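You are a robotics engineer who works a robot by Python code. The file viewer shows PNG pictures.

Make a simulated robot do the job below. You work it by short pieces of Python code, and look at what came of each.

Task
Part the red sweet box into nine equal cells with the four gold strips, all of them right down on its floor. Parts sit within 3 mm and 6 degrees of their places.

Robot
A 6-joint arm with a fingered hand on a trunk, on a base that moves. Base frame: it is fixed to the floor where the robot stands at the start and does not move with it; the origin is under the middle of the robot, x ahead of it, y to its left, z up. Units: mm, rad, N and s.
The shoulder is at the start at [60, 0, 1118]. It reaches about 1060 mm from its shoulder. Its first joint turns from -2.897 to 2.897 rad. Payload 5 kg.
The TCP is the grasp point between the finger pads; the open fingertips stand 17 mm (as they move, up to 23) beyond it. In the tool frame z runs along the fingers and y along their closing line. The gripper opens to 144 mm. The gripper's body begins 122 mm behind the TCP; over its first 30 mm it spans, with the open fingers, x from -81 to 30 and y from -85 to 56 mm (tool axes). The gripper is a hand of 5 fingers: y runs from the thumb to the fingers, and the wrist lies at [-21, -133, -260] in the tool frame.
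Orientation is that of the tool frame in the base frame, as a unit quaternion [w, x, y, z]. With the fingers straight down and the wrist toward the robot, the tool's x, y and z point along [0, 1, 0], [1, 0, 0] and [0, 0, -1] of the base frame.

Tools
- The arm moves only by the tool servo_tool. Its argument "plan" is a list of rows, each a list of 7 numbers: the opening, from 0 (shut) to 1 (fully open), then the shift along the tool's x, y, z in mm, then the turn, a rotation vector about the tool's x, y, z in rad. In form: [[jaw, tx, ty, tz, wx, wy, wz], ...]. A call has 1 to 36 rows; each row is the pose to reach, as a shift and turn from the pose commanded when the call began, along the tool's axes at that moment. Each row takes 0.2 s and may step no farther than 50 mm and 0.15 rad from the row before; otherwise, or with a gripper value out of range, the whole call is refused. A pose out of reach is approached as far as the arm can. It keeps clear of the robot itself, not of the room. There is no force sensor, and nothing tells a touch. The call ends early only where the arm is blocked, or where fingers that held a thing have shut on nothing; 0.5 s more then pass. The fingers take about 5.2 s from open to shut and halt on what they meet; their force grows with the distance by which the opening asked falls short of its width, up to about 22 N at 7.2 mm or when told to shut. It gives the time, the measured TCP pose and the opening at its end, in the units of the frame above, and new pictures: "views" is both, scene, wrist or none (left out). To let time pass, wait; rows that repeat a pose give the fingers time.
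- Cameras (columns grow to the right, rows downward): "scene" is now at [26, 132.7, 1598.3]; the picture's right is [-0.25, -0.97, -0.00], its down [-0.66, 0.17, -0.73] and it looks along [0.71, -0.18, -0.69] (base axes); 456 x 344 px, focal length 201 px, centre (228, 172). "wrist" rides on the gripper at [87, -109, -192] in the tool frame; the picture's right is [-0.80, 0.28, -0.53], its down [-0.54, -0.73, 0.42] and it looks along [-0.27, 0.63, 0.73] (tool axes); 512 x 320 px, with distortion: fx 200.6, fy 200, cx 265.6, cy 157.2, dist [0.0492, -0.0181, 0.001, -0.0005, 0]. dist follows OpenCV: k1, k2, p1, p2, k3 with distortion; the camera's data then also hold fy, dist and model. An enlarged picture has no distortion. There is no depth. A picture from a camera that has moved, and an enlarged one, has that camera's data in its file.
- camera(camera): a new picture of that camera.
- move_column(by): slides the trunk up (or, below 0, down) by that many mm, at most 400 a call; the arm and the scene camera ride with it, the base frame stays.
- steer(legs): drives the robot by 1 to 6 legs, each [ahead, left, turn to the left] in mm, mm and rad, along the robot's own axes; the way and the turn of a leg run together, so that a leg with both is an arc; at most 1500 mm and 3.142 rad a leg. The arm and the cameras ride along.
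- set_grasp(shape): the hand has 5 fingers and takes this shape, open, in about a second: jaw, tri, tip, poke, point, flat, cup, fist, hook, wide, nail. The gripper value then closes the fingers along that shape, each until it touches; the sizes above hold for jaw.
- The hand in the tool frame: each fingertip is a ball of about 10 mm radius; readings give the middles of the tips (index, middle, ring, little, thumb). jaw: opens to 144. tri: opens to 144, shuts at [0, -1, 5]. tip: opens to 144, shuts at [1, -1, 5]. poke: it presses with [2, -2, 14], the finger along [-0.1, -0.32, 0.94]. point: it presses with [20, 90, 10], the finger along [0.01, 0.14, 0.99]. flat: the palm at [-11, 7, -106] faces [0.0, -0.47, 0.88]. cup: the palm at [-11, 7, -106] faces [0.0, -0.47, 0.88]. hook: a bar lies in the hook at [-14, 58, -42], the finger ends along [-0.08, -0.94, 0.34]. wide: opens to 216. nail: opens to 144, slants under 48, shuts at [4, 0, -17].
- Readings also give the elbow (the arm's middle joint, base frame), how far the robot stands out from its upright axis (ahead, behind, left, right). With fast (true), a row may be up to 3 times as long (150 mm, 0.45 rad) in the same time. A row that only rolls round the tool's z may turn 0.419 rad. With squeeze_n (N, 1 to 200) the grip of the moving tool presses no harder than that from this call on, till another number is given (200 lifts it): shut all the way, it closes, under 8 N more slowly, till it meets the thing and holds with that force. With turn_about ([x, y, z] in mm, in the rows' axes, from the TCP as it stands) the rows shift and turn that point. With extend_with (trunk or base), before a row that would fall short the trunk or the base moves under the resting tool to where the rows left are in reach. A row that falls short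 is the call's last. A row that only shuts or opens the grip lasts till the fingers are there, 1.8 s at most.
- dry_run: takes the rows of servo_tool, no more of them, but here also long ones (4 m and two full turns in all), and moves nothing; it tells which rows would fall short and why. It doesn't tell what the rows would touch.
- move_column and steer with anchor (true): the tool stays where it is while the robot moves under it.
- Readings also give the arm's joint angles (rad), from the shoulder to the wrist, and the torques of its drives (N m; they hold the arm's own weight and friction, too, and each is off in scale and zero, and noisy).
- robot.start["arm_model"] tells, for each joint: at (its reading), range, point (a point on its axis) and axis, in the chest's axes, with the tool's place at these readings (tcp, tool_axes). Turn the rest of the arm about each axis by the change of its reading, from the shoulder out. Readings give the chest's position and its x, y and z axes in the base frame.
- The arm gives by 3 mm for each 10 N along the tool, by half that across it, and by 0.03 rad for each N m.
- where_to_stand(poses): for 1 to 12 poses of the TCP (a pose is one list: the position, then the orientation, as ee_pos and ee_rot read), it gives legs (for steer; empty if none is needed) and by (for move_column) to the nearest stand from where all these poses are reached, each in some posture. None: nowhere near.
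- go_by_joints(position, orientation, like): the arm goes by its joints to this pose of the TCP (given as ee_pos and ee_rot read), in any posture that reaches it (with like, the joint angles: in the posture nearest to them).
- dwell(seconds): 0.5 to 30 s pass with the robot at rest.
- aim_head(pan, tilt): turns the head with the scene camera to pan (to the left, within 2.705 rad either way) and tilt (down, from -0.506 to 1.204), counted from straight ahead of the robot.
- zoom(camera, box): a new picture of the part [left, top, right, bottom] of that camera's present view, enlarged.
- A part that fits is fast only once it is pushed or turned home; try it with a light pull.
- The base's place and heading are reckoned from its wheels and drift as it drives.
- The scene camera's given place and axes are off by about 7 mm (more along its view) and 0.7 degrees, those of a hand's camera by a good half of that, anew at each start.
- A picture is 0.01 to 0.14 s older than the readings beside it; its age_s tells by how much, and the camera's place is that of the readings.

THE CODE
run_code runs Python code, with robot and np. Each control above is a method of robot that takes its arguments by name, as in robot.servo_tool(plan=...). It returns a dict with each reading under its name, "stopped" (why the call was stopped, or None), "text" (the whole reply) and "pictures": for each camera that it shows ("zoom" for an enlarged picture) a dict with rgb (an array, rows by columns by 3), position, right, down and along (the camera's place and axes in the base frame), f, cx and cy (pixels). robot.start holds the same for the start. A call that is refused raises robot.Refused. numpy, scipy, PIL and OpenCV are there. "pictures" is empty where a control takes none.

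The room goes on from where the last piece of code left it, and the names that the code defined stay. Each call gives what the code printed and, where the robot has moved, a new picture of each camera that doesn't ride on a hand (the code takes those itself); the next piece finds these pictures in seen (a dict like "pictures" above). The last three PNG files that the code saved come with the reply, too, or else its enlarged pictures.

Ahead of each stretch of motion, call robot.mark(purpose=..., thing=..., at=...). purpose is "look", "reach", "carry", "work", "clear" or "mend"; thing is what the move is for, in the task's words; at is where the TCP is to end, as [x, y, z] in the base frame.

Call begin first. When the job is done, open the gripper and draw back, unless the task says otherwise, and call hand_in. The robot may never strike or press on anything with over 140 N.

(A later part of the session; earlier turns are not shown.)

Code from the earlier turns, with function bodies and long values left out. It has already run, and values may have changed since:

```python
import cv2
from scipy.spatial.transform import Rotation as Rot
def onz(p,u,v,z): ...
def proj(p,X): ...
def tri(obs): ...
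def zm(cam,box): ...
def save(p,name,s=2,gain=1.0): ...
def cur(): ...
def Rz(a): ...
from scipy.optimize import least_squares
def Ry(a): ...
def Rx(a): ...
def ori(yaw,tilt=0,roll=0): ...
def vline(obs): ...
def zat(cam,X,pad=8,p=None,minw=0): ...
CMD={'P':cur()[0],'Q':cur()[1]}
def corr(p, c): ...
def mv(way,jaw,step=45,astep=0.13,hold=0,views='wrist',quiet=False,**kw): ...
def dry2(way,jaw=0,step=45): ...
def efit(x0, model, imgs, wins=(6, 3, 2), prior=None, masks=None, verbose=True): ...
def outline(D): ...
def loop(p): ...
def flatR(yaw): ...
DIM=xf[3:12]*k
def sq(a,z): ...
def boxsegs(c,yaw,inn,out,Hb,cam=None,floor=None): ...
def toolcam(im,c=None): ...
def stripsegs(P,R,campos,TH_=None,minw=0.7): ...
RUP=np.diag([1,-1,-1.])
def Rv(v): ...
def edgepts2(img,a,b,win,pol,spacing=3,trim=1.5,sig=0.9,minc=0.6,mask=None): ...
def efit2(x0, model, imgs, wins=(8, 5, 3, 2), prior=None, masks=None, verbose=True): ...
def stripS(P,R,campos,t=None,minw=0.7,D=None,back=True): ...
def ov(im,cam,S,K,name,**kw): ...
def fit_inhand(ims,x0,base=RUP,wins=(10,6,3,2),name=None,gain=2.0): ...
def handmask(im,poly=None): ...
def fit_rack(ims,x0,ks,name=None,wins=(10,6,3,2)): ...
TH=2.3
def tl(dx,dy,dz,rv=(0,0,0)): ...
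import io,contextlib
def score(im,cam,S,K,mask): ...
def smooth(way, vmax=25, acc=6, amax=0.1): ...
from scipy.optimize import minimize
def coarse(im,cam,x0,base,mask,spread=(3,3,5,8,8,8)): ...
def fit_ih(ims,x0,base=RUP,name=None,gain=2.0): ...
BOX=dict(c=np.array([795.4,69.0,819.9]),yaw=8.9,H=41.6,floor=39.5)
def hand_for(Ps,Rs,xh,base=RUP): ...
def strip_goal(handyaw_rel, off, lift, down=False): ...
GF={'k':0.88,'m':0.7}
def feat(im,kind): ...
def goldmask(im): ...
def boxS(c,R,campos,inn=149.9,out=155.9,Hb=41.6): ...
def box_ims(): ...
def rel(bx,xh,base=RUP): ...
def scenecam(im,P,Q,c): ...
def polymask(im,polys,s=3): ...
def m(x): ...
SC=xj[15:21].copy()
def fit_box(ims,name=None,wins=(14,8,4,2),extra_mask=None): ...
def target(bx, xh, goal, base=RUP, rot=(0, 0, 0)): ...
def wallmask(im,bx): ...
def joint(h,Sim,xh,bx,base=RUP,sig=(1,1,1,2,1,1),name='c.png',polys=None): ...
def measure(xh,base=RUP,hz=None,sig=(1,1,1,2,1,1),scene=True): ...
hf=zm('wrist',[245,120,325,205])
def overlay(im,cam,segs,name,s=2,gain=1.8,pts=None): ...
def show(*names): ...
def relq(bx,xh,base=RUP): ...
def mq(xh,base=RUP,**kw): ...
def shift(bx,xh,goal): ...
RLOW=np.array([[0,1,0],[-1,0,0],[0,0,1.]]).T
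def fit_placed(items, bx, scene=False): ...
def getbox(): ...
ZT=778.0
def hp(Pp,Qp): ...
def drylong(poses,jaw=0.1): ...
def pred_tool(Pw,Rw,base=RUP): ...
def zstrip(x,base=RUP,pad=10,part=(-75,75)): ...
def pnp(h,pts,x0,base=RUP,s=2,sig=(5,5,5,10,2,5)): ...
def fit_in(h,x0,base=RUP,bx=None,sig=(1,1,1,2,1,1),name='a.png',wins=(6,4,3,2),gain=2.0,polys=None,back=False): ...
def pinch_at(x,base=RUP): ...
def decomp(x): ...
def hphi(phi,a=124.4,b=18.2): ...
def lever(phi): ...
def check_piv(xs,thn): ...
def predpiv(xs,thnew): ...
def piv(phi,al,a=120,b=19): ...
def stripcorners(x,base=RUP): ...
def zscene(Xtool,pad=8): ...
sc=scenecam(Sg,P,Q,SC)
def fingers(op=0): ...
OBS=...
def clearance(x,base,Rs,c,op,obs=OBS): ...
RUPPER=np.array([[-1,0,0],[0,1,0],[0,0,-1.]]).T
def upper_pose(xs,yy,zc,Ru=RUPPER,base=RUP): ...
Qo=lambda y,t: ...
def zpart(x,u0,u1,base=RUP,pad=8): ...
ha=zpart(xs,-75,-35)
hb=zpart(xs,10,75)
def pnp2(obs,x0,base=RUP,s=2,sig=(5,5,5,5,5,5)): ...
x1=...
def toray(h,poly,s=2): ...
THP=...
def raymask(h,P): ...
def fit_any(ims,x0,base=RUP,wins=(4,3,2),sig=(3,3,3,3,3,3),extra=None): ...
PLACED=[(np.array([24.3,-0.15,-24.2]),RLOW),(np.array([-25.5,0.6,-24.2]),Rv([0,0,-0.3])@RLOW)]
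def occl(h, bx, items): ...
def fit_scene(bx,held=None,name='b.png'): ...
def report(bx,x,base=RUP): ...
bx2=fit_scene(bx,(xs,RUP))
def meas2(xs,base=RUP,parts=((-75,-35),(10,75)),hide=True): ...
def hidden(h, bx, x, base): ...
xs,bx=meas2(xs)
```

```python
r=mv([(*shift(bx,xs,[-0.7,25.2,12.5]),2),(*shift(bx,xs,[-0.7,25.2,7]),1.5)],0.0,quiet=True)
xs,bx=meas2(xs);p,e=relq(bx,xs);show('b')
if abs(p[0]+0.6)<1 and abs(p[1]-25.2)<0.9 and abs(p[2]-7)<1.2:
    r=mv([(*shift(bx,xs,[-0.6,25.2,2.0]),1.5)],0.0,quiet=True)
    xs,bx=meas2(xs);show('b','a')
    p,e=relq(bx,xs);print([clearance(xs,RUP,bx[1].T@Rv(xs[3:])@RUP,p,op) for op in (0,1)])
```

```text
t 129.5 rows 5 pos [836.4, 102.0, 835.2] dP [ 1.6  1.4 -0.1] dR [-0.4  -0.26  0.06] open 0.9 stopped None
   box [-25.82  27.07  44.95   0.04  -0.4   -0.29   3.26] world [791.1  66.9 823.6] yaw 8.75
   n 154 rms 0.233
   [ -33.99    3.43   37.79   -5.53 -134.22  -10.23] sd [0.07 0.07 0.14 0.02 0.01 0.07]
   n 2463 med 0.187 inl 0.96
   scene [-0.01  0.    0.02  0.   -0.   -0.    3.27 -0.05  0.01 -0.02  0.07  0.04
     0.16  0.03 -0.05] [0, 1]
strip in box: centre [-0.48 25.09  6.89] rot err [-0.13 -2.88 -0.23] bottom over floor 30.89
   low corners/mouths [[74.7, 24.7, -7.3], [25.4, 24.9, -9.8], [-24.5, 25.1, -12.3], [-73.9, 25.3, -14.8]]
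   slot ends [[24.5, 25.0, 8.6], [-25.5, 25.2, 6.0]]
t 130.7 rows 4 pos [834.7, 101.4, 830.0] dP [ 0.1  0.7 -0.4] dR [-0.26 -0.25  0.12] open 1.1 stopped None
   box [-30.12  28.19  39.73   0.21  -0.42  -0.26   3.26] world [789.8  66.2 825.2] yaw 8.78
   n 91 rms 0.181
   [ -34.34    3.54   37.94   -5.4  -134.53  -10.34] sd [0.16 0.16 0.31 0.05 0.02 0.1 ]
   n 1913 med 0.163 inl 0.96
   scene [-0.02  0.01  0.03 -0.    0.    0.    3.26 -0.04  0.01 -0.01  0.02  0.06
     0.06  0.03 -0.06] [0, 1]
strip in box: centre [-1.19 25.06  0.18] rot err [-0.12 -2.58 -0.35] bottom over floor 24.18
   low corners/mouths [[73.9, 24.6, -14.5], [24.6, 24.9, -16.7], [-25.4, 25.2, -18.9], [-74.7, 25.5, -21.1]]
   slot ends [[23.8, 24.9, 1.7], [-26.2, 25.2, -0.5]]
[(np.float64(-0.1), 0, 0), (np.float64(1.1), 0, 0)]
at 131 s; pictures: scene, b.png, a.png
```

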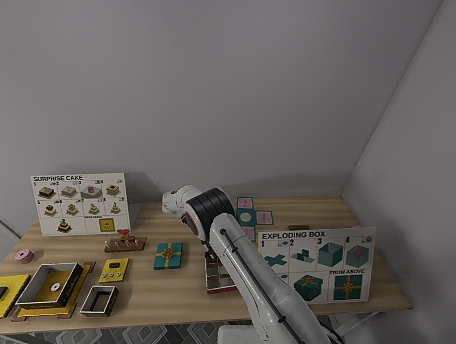

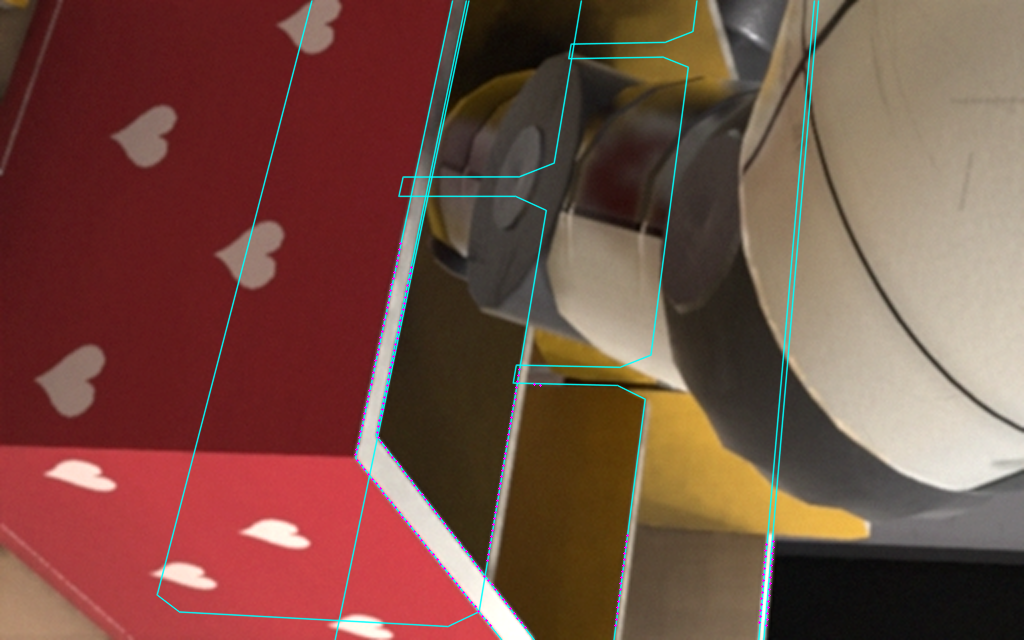

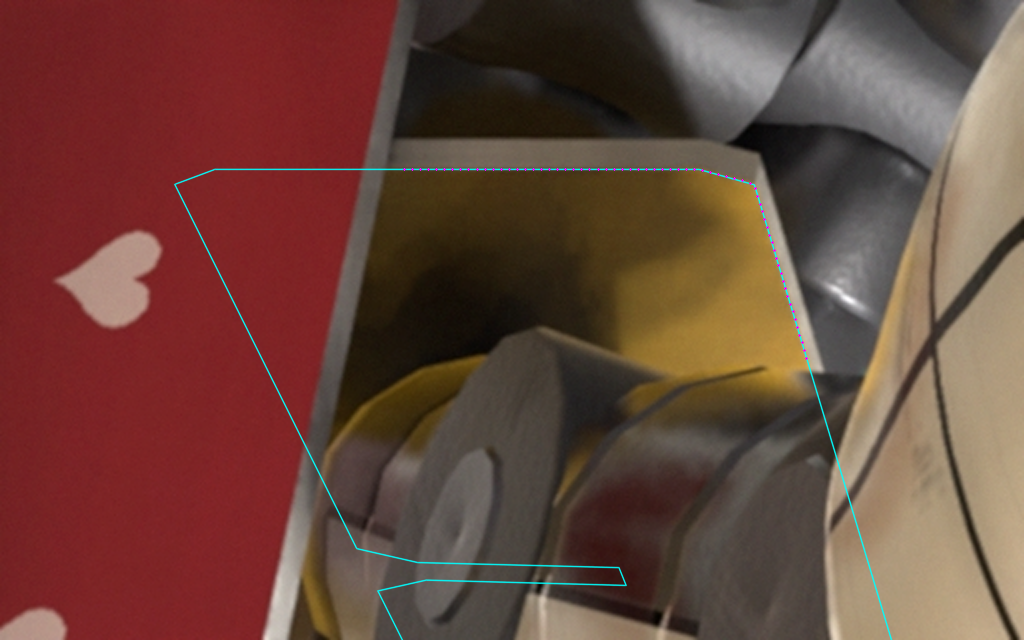

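```python
robot.mark(purpose='clear',thing='fourth gold strip',at=(CMD['P']+[5,0,40]).round().tolist())
r=mv([(CMD['P'],CMD['Q'])],0.09);print(r['fingertips'])
bx=getbox();save(getbox.B,'b.png',2,1.8)
save(zm('wrist',[215,165,305,255]),'a.png',2,2.4)
```

```text
t 132.2 rows 1 pos [834.6, 101.4, 830.1] dP [-0.   0.7 -0.3] dR [-0.26 -0.25  0.12] open 11.9 stopped None
  idx [11.8, 15.4, 5.7] thumb [-0.1, -18.1, 5.2] q [-0.634, 1.189, 0.0, 1.157, -1.171, 2.262, 1.173] tq [-3.23, -34.48, 1.04, -9.68, -0.98, 1.36, 0.34]
[[11.8, 15.4, 5.7], [-12.2, 17.1, 6.3], [-34.2, -10.8, -82.3], [-51.8, -11.3, -90.4], [-0.1, -18.1, 5.2]]
n 1672 med 0.201 inl 0.93
box [-30.23  27.9   39.62   0.18  -0.4   -0.21   3.26] world [789.6  66.5 825.4] yaw 8.83
at 132 s; pictures: scene, b.png, a.png
```

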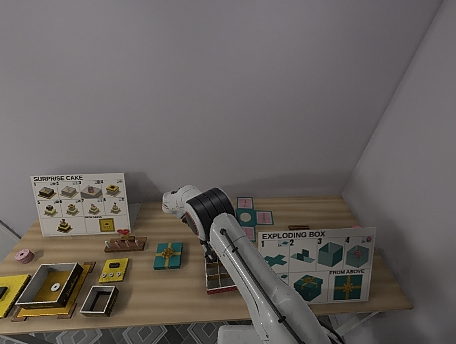

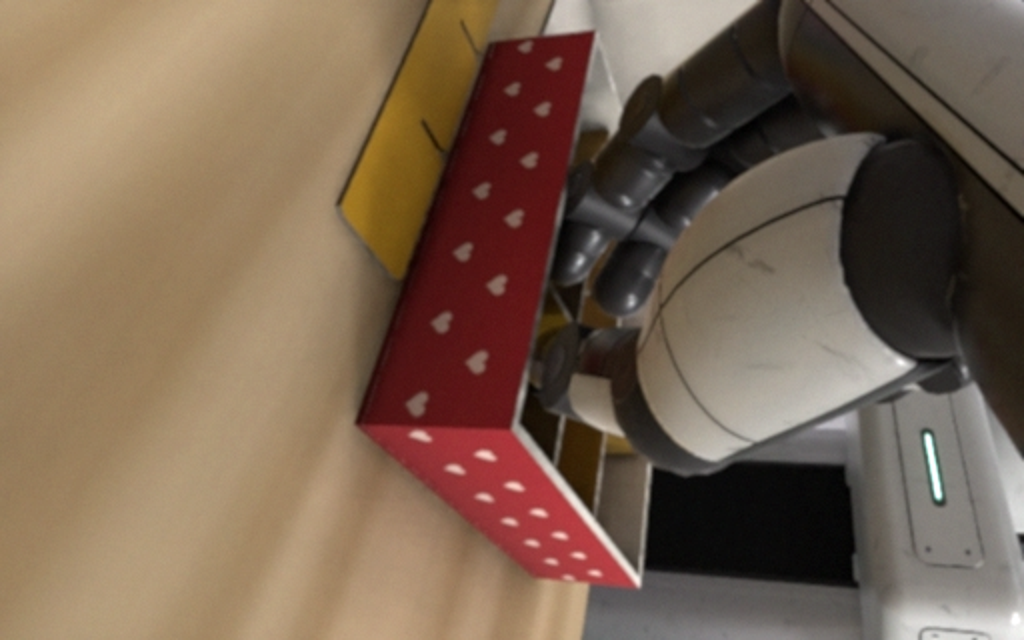

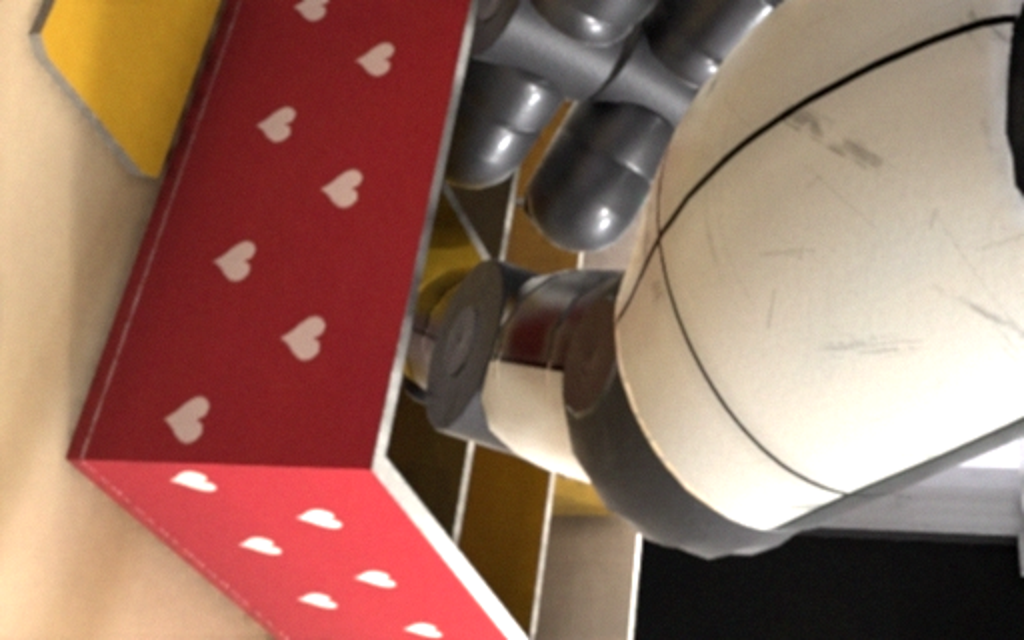

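```python
r=mv(smooth([(CMD['P']+[-1,0,14],CMD['Q']),(CMD['P']+[5,0,38],CMD['Q'])],vmax=12,acc=4),0.09,quiet=True)
C1=np.array([897.5,49.0]);ax1=np.array([-np.sin(np.radians(9.44)),np.cos(np.radians(9.44))])
Pd=np.r_[C1-25*ax1+[2,0],832]
robot.mark(purpose='mend',thing='fallen gold strip',at=[904,24,799])
way=smooth([([880,55,868],ori(-81,-12)),(Pd+[0,0,18],ori(-80.6)),(Pd,ori(-80.6))],vmax=25,acc=8,amax=0.12)
assert dry2(way)
r=mv(way,0.21,views='both');print(r['fingertips'])
save(r['pictures']['wrist'],'b.png',2,1.5)
xp=pred_tool(np.r_[C1,ZT+1.15],flatR(9.44));print(xp)
h=zstrip(xp,pad=12);GF.update(k=0.75,m=0.5)
x1=fit_in(h,xp,sig=(3,3,3,1,1,3),wins=(10,6,3,2));show('a')
```

```text
t 133.9 rows 6 pos [840.4, 103.1, 869.3] dP [0.8 2.4 0.9] dR [-0.25 -0.29  0.12] open 11.9 stopped None
10 every row is in reach
t 136.4 rows 10 pos [903.7, 26.9, 833.6] dP [0.1 2.6 1.6] dR [ 0.01 -0.11  0.24] open 27.6 stopped None
  idx [11.8, 24.7, 5.8] thumb [0.4, -26.7, 4.5] q [-0.557, 0.686, 0.0, 1.922, -1.051, 1.126, 2.227] tq [-3.89, -26.97, 1.05, -8.03, -1.15, 1.28, 0.22]
[[11.8, 24.7, 5.8], [-12.6, 25.2, 6.3], [-35.2, -10.8, -77.4], [-50.8, -11.9, -88.5], [0.4, -26.7, 4.5]]
[ -1.991 -25.327  52.85   69.301  69.253  69.253]
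n 192 med 0.158 inl 0.93
[ -2.69 -21.58  52.94  69.25  68.69  70.51] sd [0.09 0.05 0.25 0.25 0.16 0.15]
at 136 s; pictures: scene, b.png, a.png
```

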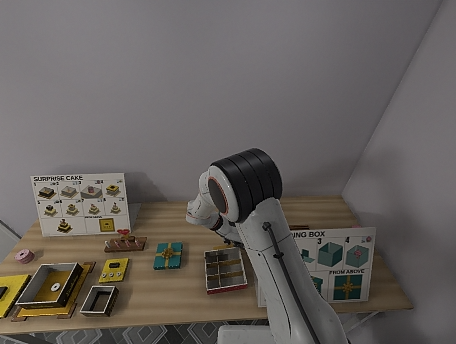

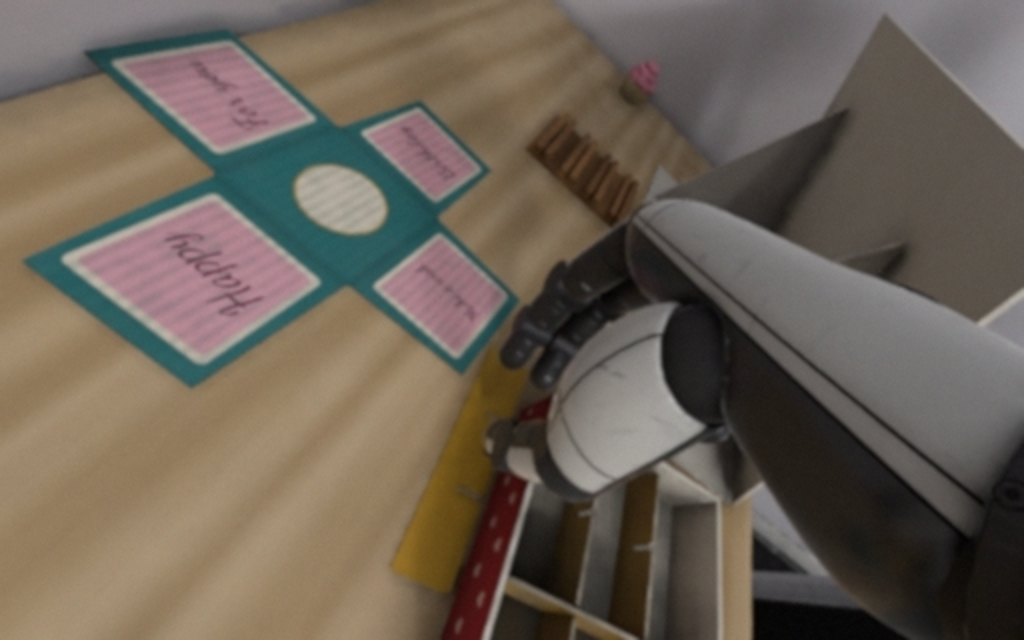

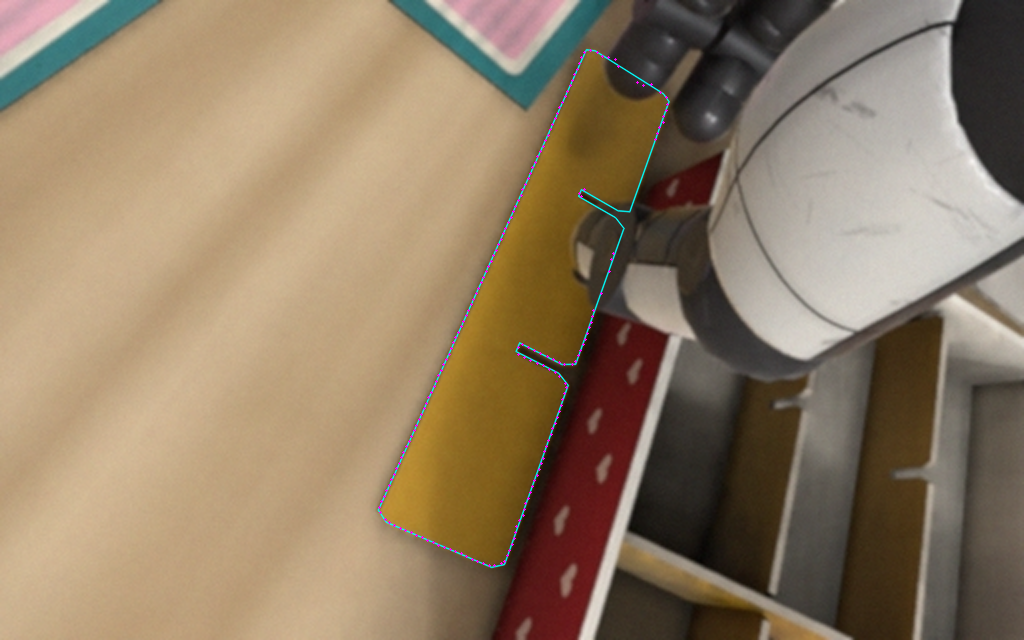

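```python
r=mv([(*tl(-0.3,4,22),11),(*tl(-0.3,4,31),4.5)],0.21)
def track(x,d=(0,0,0)):
    xp=x.copy();xp[:3]-=d;h=zstrip(xp,pad=12);return fit_in(h,xp,sig=(3,3,2,1,1,1),wins=(10,6,3,2),polys=[(np.argwhere(handmask(h))[:1]*0).tolist()])
x1=track(x1,(-0.3,4,31))
dz=x1[2]-1.15-19.5+1.6
r=mv([(*tl(0,0,dz),1.2)],0.21);print(r['fingertips'])
x1=track(x1,(0,0,dz-1));show('a')
SL=zm('scene',[135,232,255,322]);save(SL,'c.png',2,1.5)
```

```text
t 137.9 rows 5 pos [905.0, 22.2, 801.4] dP [1.  1.9 0.4] dR [ 0.01 -0.11  0.24] open 27.6 stopped None
  idx [11.8, 24.7, 5.8] thumb [0.4, -26.7, 4.5] q [-0.548, 0.757, 0.0, 1.904, -1.068, 1.077, 2.286] tq [-2.62, -27.92, 1.1, -7.59, -1.08, 1.3, 0.18]
n 181 med 0.143 inl 0.9
[ -2.98 -26.05  21.28  69.06  68.56  70.71] sd [0.1  0.04 0.23 0.25 0.16 0.15]
t 138.5 rows 2 pos [905.4, 23.3, 799.8] dP [1.4 3.  1. ] dR [ 0.01 -0.11  0.36] open 28.3 stopped None
  idx [11.8, 24.7, 5.8] thumb [-1.3, -25.4, 4.2] q [-0.546, 0.763, 0.0, 1.901, -1.068, 1.072, 2.288] tq [-2.69, -26.31, 0.69, -7.38, -0.93, 0.88, 0.17]
[[11.8, 24.7, 5.8], [-12.6, 25.2, 6.3], [-35.2, -10.8, -77.4], [-50.8, -11.9, -88.5], [-1.3, -25.4, 4.2]]
n 171 med 0.149 inl 0.94
[ -2.89 -25.91  20.08  68.88  68.49  70.7 ] sd [0.1  0.05 0.22 0.26 0.16 0.16]
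at 138 s; pictures: scene, a.png, c.png
```

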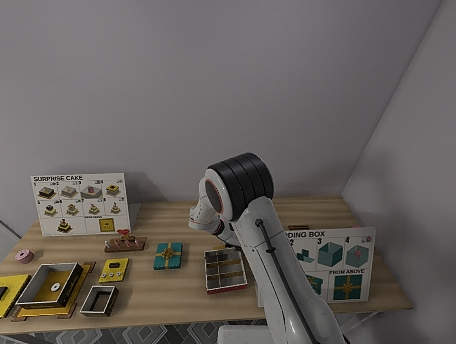

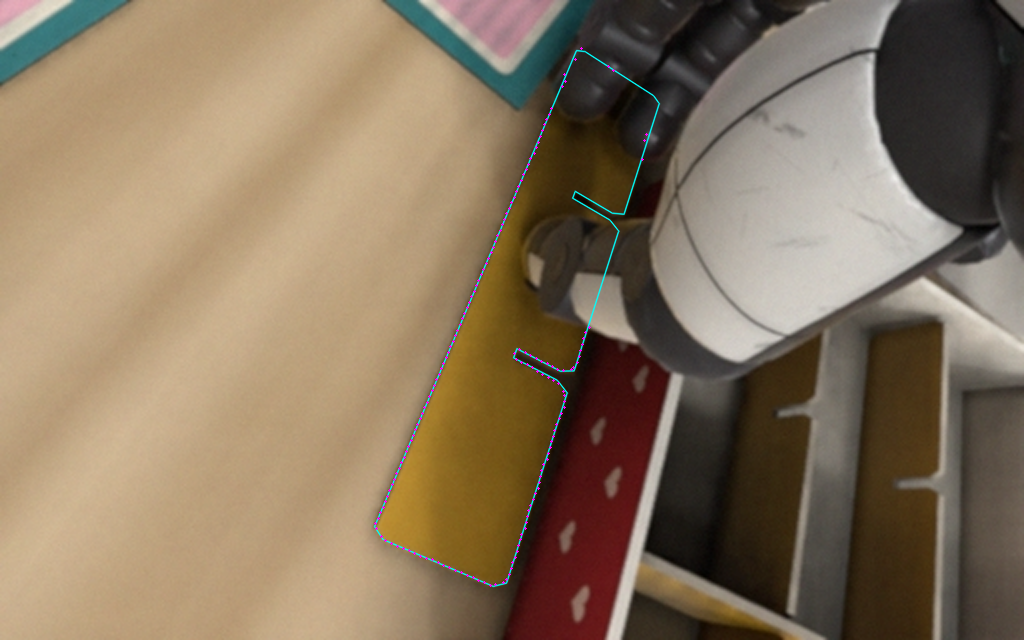

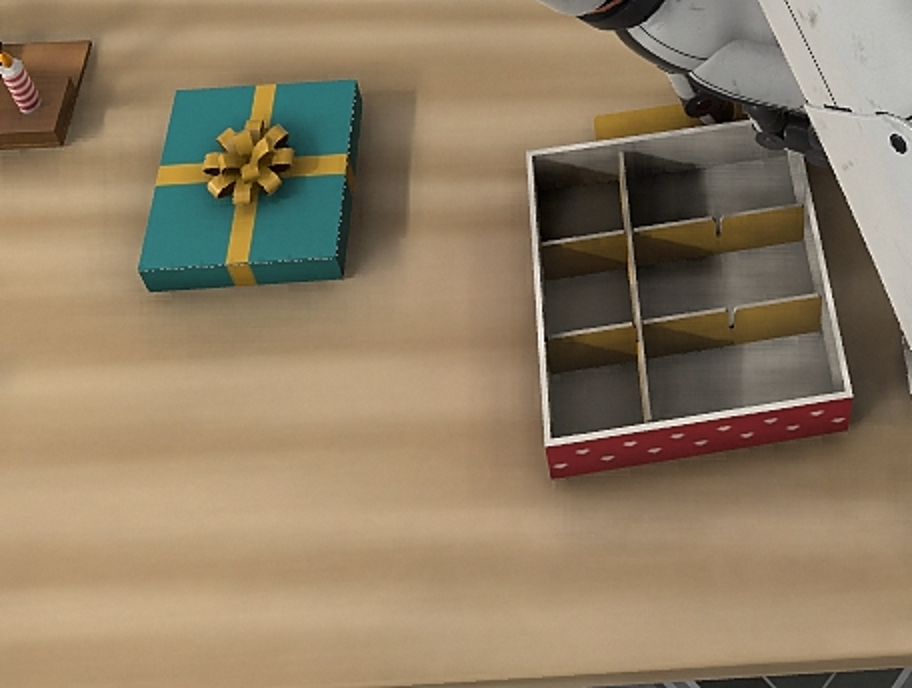

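```python
cs_=corr(SL,SC)
print('lid',[onz(cs_,u/2,v/2,z).round() for u,v,z in [(343,279,779),(149,291,779),(362,98,779)]],'box',[onz(cs_,u/2,v/2,823).round() for u,v in [(526,152),(545,447)]],'edge',[onz(cs_,u/2,v/2,779).round() for u,v in [(300,684),(900,655)]])
print(sq(78,0)@Rz(9).T+BOX['c'])
Pn,Qn=tl(0,0,0.8,(1.5,0,0))
r=mv([(Pn,Qn,0.5)]+[(Pn+np.r_[ax1*d+np.array([1,0.16])*d*0.15,0],Qn) for d in (3,9,17,26,34,40)],0.21);print(r['fingertips'])
x1[3:6]=np.degrees(Rot.from_matrix(Rx(-1.5)@Rv(x1[3:6])).as_rotvec())
x1=track(x1);show('a')
```

```text
lid [array([801., 261., 779.]), array([793., 369., 779.]), array([913., 270., 779.])] box [array([855., 160., 823.]), array([701., 135., 823.])] edge [array([613., 245., 779.]), array([627., -39., 779.])]
[[855.838 158.642 822.8  ]
 [880.242   4.562 822.8  ]
 [726.162 -19.842 822.8  ]
 [701.758 134.238 822.8  ]]
t 140.5 rows 8 pos [903.8, 62.0, 799.4] dP [0.4 1.2 1.4] dR [-0.43 -0.39 -0.  ] open 30.8 stopped None
  idx [12.2, 24.7, 4.8] thumb [-0.4, -27.5, 3.8] q [-0.606, 0.785, 0.0, 1.84, -1.016, 1.11, 2.267] tq [-2.91, -26.93, 0.6, -6.91, -0.58, 0.67, 0.01]
[[12.2, 24.7, 4.8], [-11.7, 26.1, 5.5], [-35.2, -10.8, -77.4], [-50.8, -11.9, -88.5], [-0.4, -27.5, 3.8]]
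n 93 med 0.125 inl 0.96
[ -5.61 -26.96  19.97  67.77  69.19  69.78] sd [0.14 0.18 0.35 0.32 0.19 0.24]
at 140 s; pictures: scene, a.png
```

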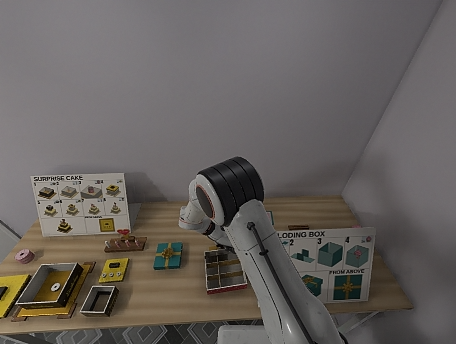

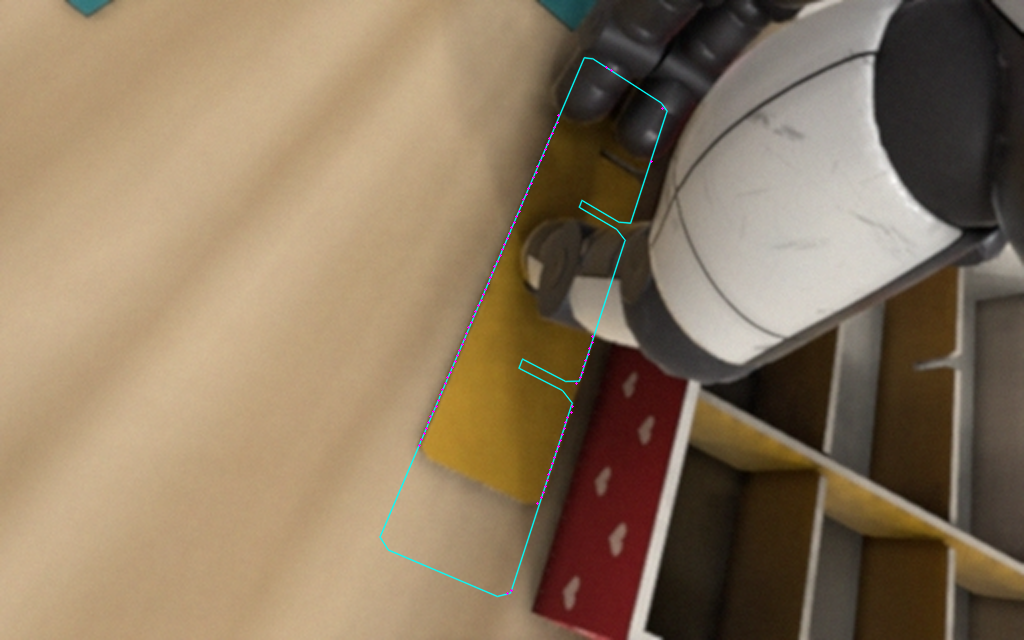

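```python
FL={'c':np.array([895.,62.]),'yaw':9.4}
def fit_flat(rng=25,dyaw=12,polys=None):
    # flat strip in commanded-frame coordinates
    P,Q=CMD['P'],cur()[1]
    def pose(x): return Q.T@(np.array([x[0],x[1],x[3]])-P),Q.T@Rv([x[4],x[5],0])@flatR(x[2])
    x0=np.r_[FL['c'],FL['yaw'],FL.get('z',ZT+1.15),0,0];p,R=pose(x0)
    X=np.array([[a,0,b] for a in (-75-rng,75+rng) for b in (-18-rng,18+rng)])@R.T+p
    h=zat('wrist',X,pad=4,p=toolcam(robot.camera(camera='wrist')['pictures']['wrist']));cam=toolcam(h);mk=cv2.dilate(handmask(h).astype(np.uint8),np.ones((9,9)))>0
    Gm=cv2.GaussianBlur(goldmask(h).astype(np.float32),(0,0),1.5)*2-1;Gm[mk]=0;O=outline(DIM)
    def f(z):
        p,R=pose(np.r_[z,x0[3:]]);M=np.zeros(Gm.shape,np.uint8);cv2.fillPoly(M,[np.round((proj(cam,O@R.T+p)-.5)*16).astype(np.int32)],255,cv2.LINE_AA,4);return -(Gm*M).sum()/255
    z=x0[:3]
    for s in (1,0.3): z=minimize(f,z,method='Nelder-Mead',options=dict(initial_simplex=np.vstack([z,z+s*np.diag([rng,rng,dyaw])]),xatol=0.1,fatol=1)).x
    x0[:3]=z
    m=lambda x:[(cam,*stripS(*pose(x),cam['position'],back=False))]
    x=efit2(x0,m,[h],wins=(6,4,2),masks=[mk],prior=lambda x:(x-x0)/np.array([3,3,3,1.5,0.3,0.3]))
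    ov(h,*m(x)[0],'a.png',pts=efit2.data[0][1],gain=1.6);FL.update(c=x[:2],yaw=x[2],z=x[3]);print('flat',x.round(2));fit_flat.h=h;return x
fit_flat();show('a')
def simtow(c,yaw,path,cpt=55,Ltr=90):
    a=np.array([-np.sin(np.radians(yaw)),np.cos(np.radians(yaw))]);T=c+cpt*a;B=T-Ltr*a;out=[]
    boxp=(sq(78,0)@Rz(9).T+BOX['c'])[:,:2].astype(np.float32);lid=np.array([[801,261],[793,369],[905,378],[913,270]],np.float32)
    for W in path:
        W=np.array(W,float);n=int(np.linalg.norm(W-T))+1;T0=T;mb=ml=1e9
        for i in range(1,n+1):
            T=T0+(W-T0)*i/n;a=(T-B)/np.linalg.norm(T-B);B=T-Ltr*a;cc=T-cpt*a
            E=[cc+u*a+v*np.array([a[1],-a[0]]) for u in np.linspace(-74,74,16) for v in (-18,18)]
            mb=min(mb,min(-cv2.pointPolygonTest(boxp,(float(e[0]),float(e[1])),True) for e in E));ml=min(ml,min(-cv2.pointPolygonTest(lid,(float(e[0]),float(e[1])),True) for e in E))
        out.append((T.round().tolist(),round(np.degrees(np.arctan2(-a[0],a[1]))),round(mb),round(ml)))
    return out
for L in (80,110): print(simtow(FL['c'],FL['yaw'],[(905,160),(915,205),(900,228),(860,230),(800,226),(700,226),(635,222)],Ltr=L))
```

```text
n 83 med 0.098 inl 0.98
flat [897.16  67.13   9.   779.66   0.01   0.03]
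[([905.0, 160.0], -4, 3, 88), ([915.0, 205.0], -8, 3, 43), ([900.0, 228.0], 4, 12, 22), ([860.0, 230.0], 30, 22, 11), ([800.0, 226.0], 61, 14, 9), ([700.0, 226.0], 82, 14, 14), ([635.0, 222.0], 88, 35, 29)]
[([905.0, 160.0], -1, 8, 88), ([915.0, 205.0], -5, 9, 43), ([900.0, 228.0], 3, 18, 21), ([860.0, 230.0], 23, 14, 12), ([800.0, 226.0], 49, -1, 9), ([700.0, 226.0], 73, -4, 10), ([635.0, 222.0], 82, 18, 45)]
at 140 s; pictures: a.png
```

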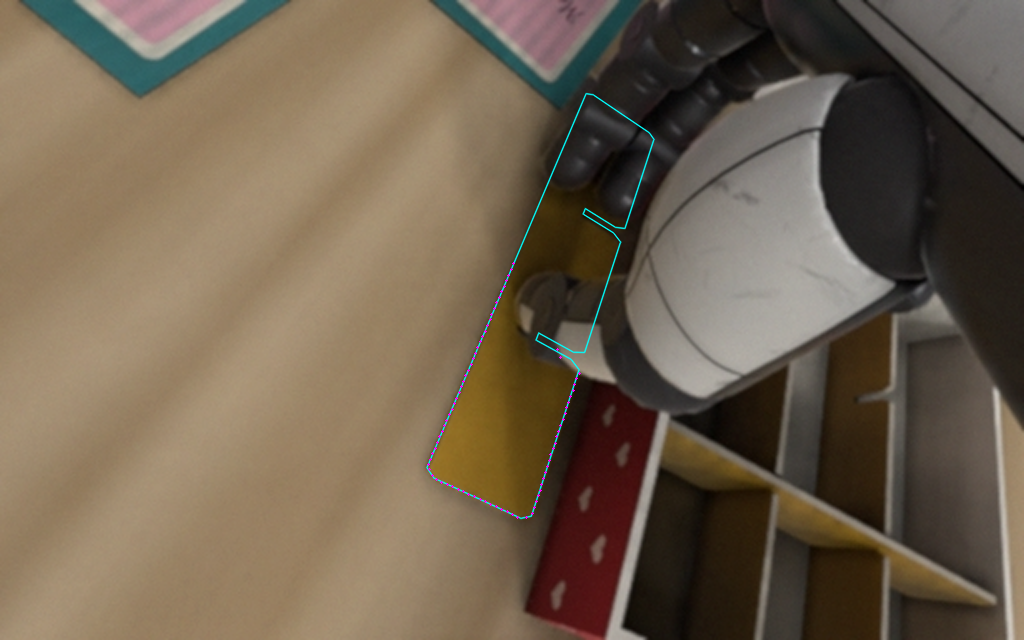

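```python
tb=np.array([-1.1,-25.3,7.5])
def thumb_pose(xy,z,yaw): Q=ori(yaw,0,-30);return np.r_[xy,z]-Q@tb,Q
def flat_axis(): return np.array([-np.sin(np.radians(FL['yaw'])),np.cos(np.radians(FL['yaw']))])
T=FL['c']+46*flat_axis()+[2,0]
way=[(CMD['P']+[0,0,5],CMD['Q'],5),(*thumb_pose(T,803,-70),12),(*thumb_pose(T,794,-70),4.5),(*thumb_pose(T,790.5,-70),1.8)]
assert dry2(way+[thumb_pose([915,205],790,-70),thumb_pose([860,230],790,-55),thumb_pose([700,226],790,-20),thumb_pose([640,226],790,-20)])
r=mv(way,0.21,astep=0.11);print(r['fingertips'])
fit_flat(rng=6,dyaw=3);show('a')
```

```text
23 every row is in reach
t 143.0 rows 11 pos [899.4, 97.9, 810.7] dP [0.2 2.  1.1] dR [ 0.02 -0.25 -0.02] open 31.3 stopped None
  idx [12.2, 24.7, 4.8] thumb [0.9, -24.2, 3.5] q [-0.876, 1.075, 0.0, 1.571, -1.466, 1.744, 2.18] tq [-2.37, -30.36, 1.1, -6.14, -0.97, 1.43, 0.17]
[[12.2, 24.7, 4.8], [-11.7, 26.1, 5.5], [-35.2, -10.8, -77.4], [-50.8, -11.9, -88.5], [0.9, -24.2, 3.5]]
n 86 med 0.206 inl 0.92
flat [897.82  64.67   9.37 779.09   0.04  -0.15]
at 143 s; pictures: scene, a.png
```

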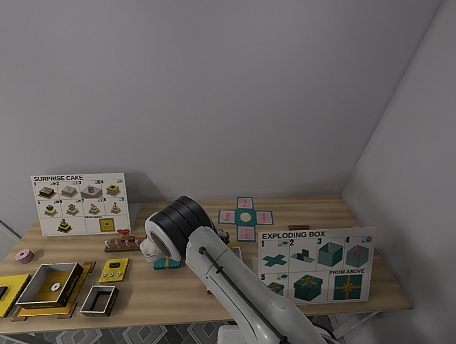

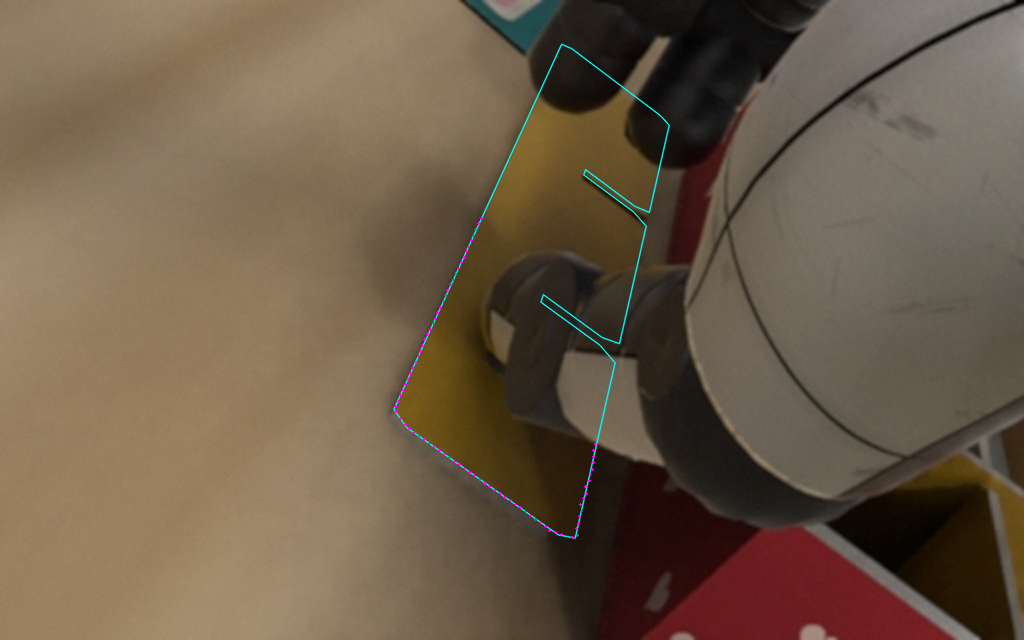

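```python
import inspect
w=robot.camera(camera='wrist')['pictures']['wrist'];s=robot.camera(camera='scene')['pictures']['scene']
save(w,'a.png',2.5,1.3);save(s,'b.png',2.5,1.2)
z=robot.zoom(camera='scene',box=[100,130,260,250])['pictures']['zoom'];save(z,'c.png',2,1.2);print(z['rgb'].shape)
```

```text
(344, 456, 3)
at 143 s; pictures: a.png, b.png, c.png
```

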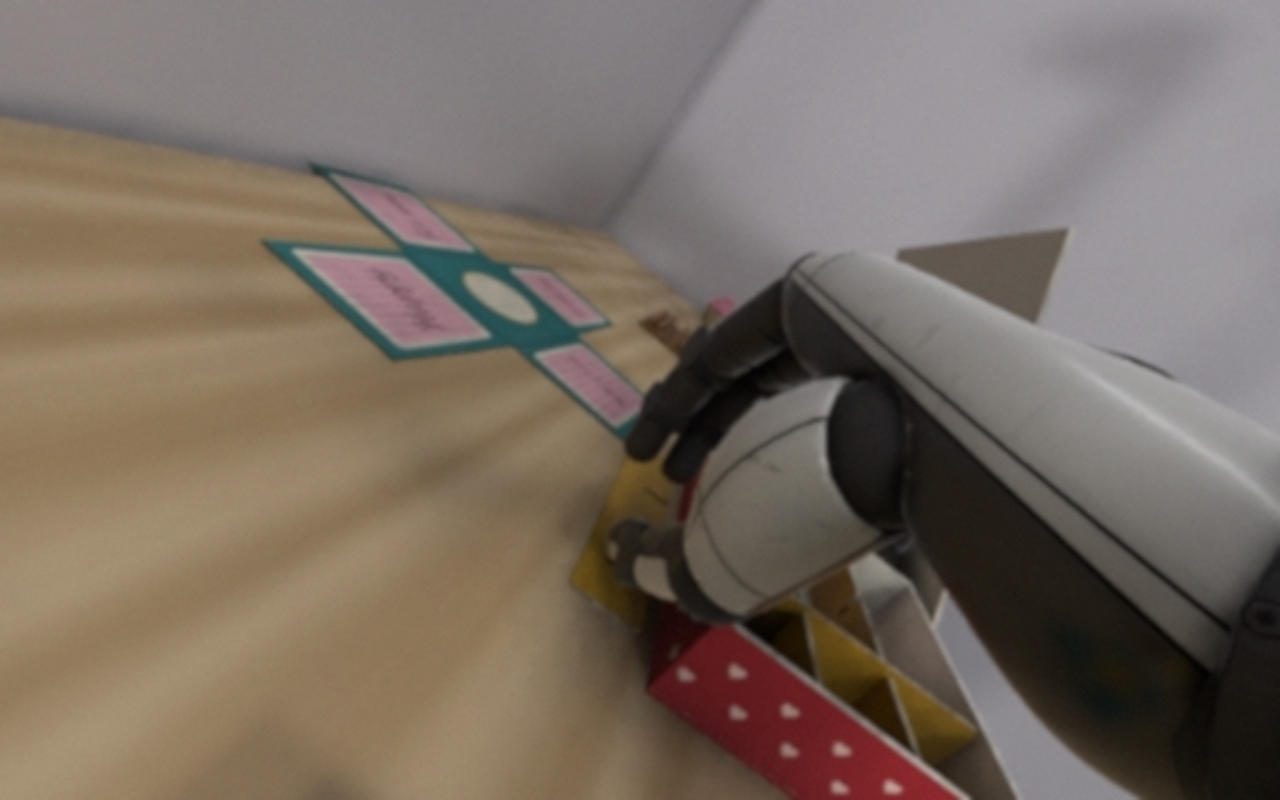

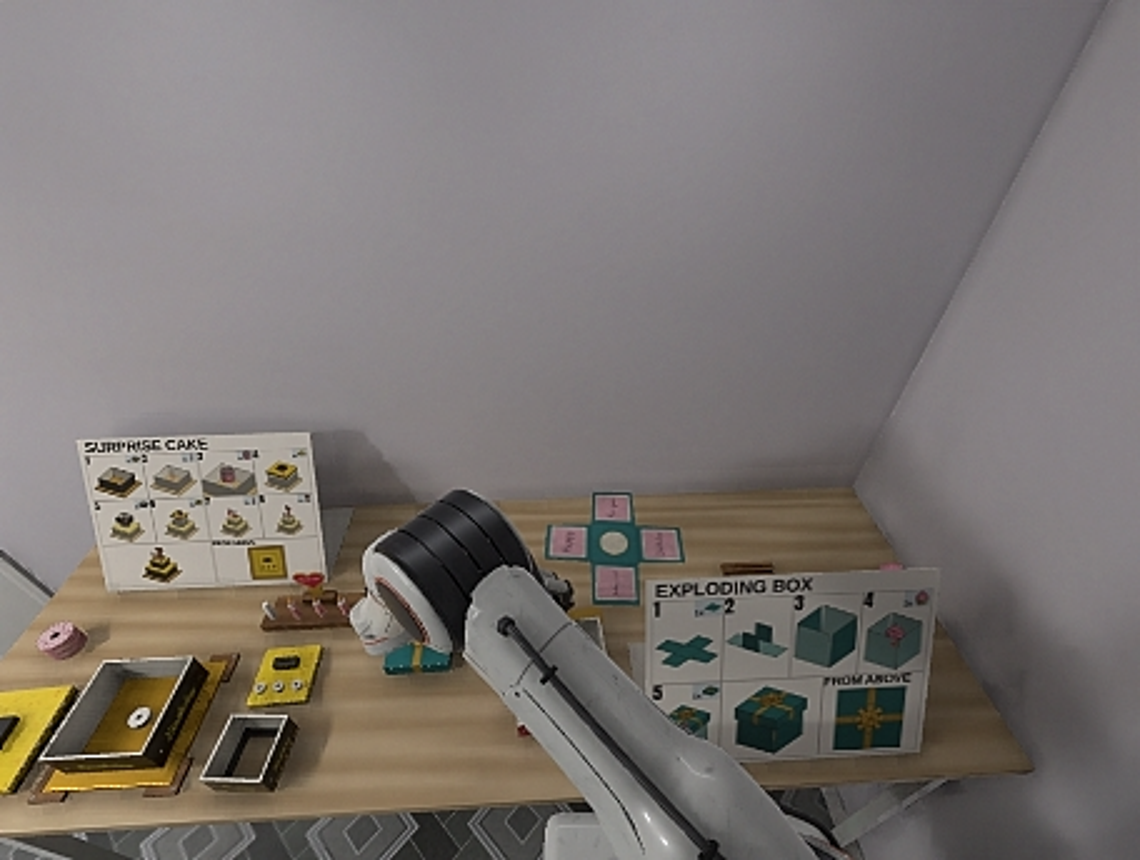

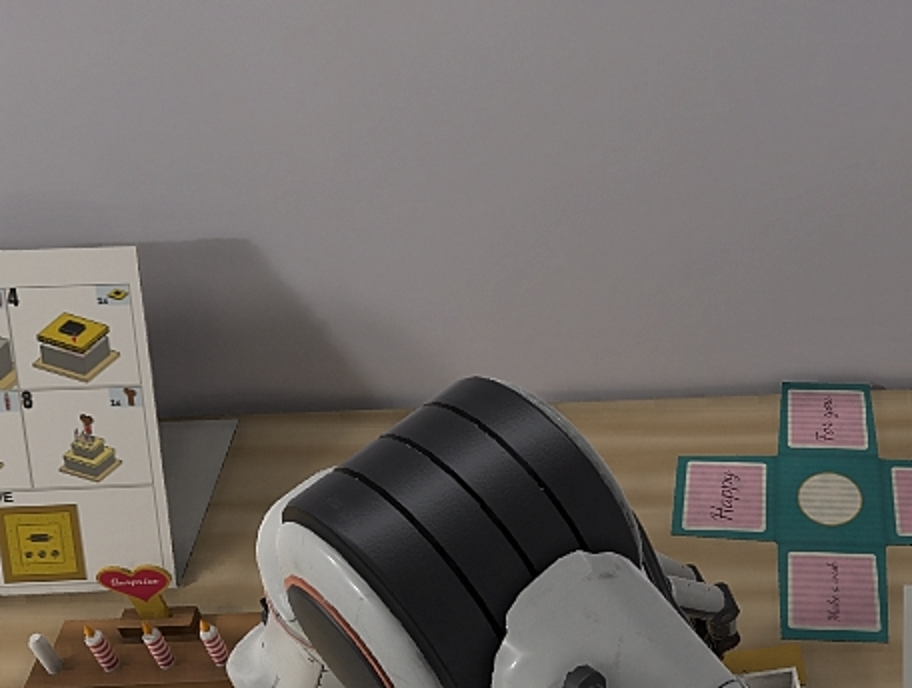

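```python
print(tb,T, CMD['P']+CMD['Q']@tb)
T0=(CMD['P']+CMD['Q']@tb)[:2]
T1=np.array([897.,142.])
w=[thumb_pose(T1,789.5,-70)]
robot.mark(purpose='mend',thing='fallen gold strip',at=[float(v) for v in w[-1][0]])
r=mv(smooth(w,vmax=10,acc=4),0.21)
c0=FL['c'].copy();FL['c']=c0+0.5*(T1-T0)
fit_flat();show('a');print(FL['c']-c0)
```

```text
[ -1.1 -25.3   7.5] [891.962 112.569] [891.962 112.569 790.5  ]
t 144.5 rows 5 pos [904.0, 127.3, 811.1] dP [-0.2  2.   2.5] dR [-0.1  -0.16 -0.05] open 30.5 stopped None
  idx [12.2, 24.7, 4.8] thumb [-0.1, -23.9, 3.8] q [-0.901, 1.117, 0.0, 1.466, -1.47, 1.808, 2.11] tq [-3.91, -30.26, 1.68, -7.13, -0.85, 0.45, 0.09]
numpy/_core/fromnumeric.py:3860: RuntimeWarning: Mean of empty slice.
  return _methods._mean(a, axis=axis, dtype=dtype,
numpy/_core/_methods.py:144: RuntimeWarning: invalid value encountered in scalar divide
  ret = ret.dtype.type(ret / rcount)
n 0 med nan inl nan
flat [902.2   51.61  11.59 779.09   0.     0.  ]
[  4.371 -13.062]
at 144 s; pictures: scene, a.png
```

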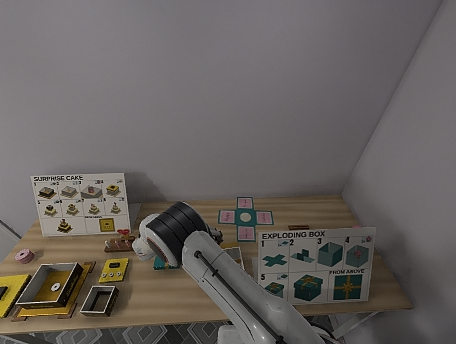

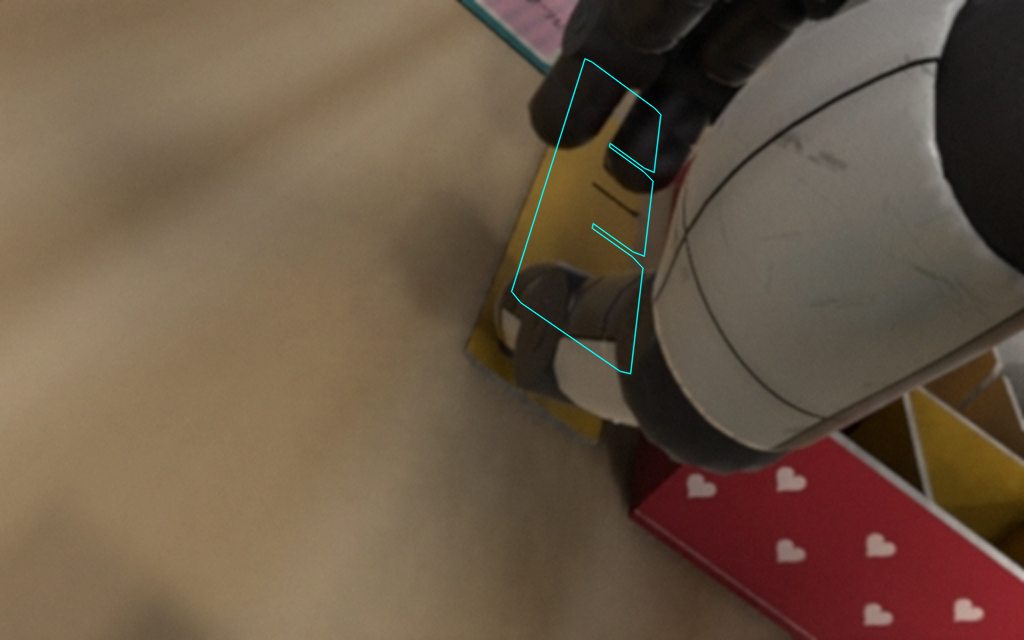

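```python
h=fit_flat.h
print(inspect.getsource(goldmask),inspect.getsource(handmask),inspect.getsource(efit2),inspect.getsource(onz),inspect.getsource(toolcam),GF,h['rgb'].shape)
def cmdcam(h):
    c=dict(toolcam(h));P,Q=CMD['P'],cur()[1]
    c['position']=P+Q@c['position']
    for k in ('right','down','along'): c[k]=Q@np.array(c[k])
    return c
cc=cmdcam(h)
for uv in [(468,348),(597,439),(594,184),(637,215),(547,148)]: print(uv,onz(cc,np.array(uv)/2,780.2))
```

```text
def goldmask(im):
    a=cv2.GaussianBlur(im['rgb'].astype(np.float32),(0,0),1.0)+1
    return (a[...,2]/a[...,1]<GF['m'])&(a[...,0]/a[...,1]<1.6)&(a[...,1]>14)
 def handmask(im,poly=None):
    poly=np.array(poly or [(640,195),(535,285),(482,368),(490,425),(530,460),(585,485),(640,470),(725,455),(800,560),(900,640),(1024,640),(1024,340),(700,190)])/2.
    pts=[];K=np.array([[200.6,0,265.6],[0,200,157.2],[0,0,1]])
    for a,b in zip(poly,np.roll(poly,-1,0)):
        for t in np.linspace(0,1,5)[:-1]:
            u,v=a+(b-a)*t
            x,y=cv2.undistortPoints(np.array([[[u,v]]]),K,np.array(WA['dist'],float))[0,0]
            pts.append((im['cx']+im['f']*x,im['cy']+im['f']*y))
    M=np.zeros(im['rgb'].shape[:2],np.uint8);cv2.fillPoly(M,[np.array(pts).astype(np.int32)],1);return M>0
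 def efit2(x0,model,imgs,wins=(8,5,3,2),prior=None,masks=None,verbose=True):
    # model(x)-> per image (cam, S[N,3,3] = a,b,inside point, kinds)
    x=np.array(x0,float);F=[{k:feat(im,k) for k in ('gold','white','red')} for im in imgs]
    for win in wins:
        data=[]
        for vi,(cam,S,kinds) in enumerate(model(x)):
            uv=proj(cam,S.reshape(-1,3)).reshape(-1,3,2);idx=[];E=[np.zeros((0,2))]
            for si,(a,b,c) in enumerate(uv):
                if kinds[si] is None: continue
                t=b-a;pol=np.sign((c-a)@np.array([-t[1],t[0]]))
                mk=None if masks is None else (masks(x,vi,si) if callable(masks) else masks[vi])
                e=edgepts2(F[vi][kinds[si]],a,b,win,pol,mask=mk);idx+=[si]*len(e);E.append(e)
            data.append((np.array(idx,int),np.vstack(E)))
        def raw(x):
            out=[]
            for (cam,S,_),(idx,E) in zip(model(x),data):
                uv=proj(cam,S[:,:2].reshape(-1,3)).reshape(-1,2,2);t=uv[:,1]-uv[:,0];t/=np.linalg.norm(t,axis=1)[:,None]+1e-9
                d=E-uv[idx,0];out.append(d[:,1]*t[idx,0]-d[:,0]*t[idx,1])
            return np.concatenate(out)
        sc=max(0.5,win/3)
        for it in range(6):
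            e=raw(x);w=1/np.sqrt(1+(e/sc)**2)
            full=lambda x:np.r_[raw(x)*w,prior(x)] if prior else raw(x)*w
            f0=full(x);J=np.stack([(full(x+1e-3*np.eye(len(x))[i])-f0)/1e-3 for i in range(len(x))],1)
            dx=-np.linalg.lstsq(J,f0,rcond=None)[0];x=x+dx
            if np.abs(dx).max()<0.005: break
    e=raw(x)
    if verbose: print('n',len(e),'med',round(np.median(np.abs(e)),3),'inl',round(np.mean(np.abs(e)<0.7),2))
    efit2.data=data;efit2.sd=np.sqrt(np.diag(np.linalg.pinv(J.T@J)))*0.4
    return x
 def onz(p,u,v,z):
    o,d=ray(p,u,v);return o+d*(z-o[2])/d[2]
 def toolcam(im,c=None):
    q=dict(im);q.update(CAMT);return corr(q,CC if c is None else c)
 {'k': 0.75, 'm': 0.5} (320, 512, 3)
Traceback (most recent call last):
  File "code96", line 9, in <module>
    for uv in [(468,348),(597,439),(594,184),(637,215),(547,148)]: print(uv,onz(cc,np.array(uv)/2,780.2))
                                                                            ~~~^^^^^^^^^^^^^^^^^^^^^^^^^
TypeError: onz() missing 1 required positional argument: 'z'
at 144 s; pictures: none, as the robot has not moved
```

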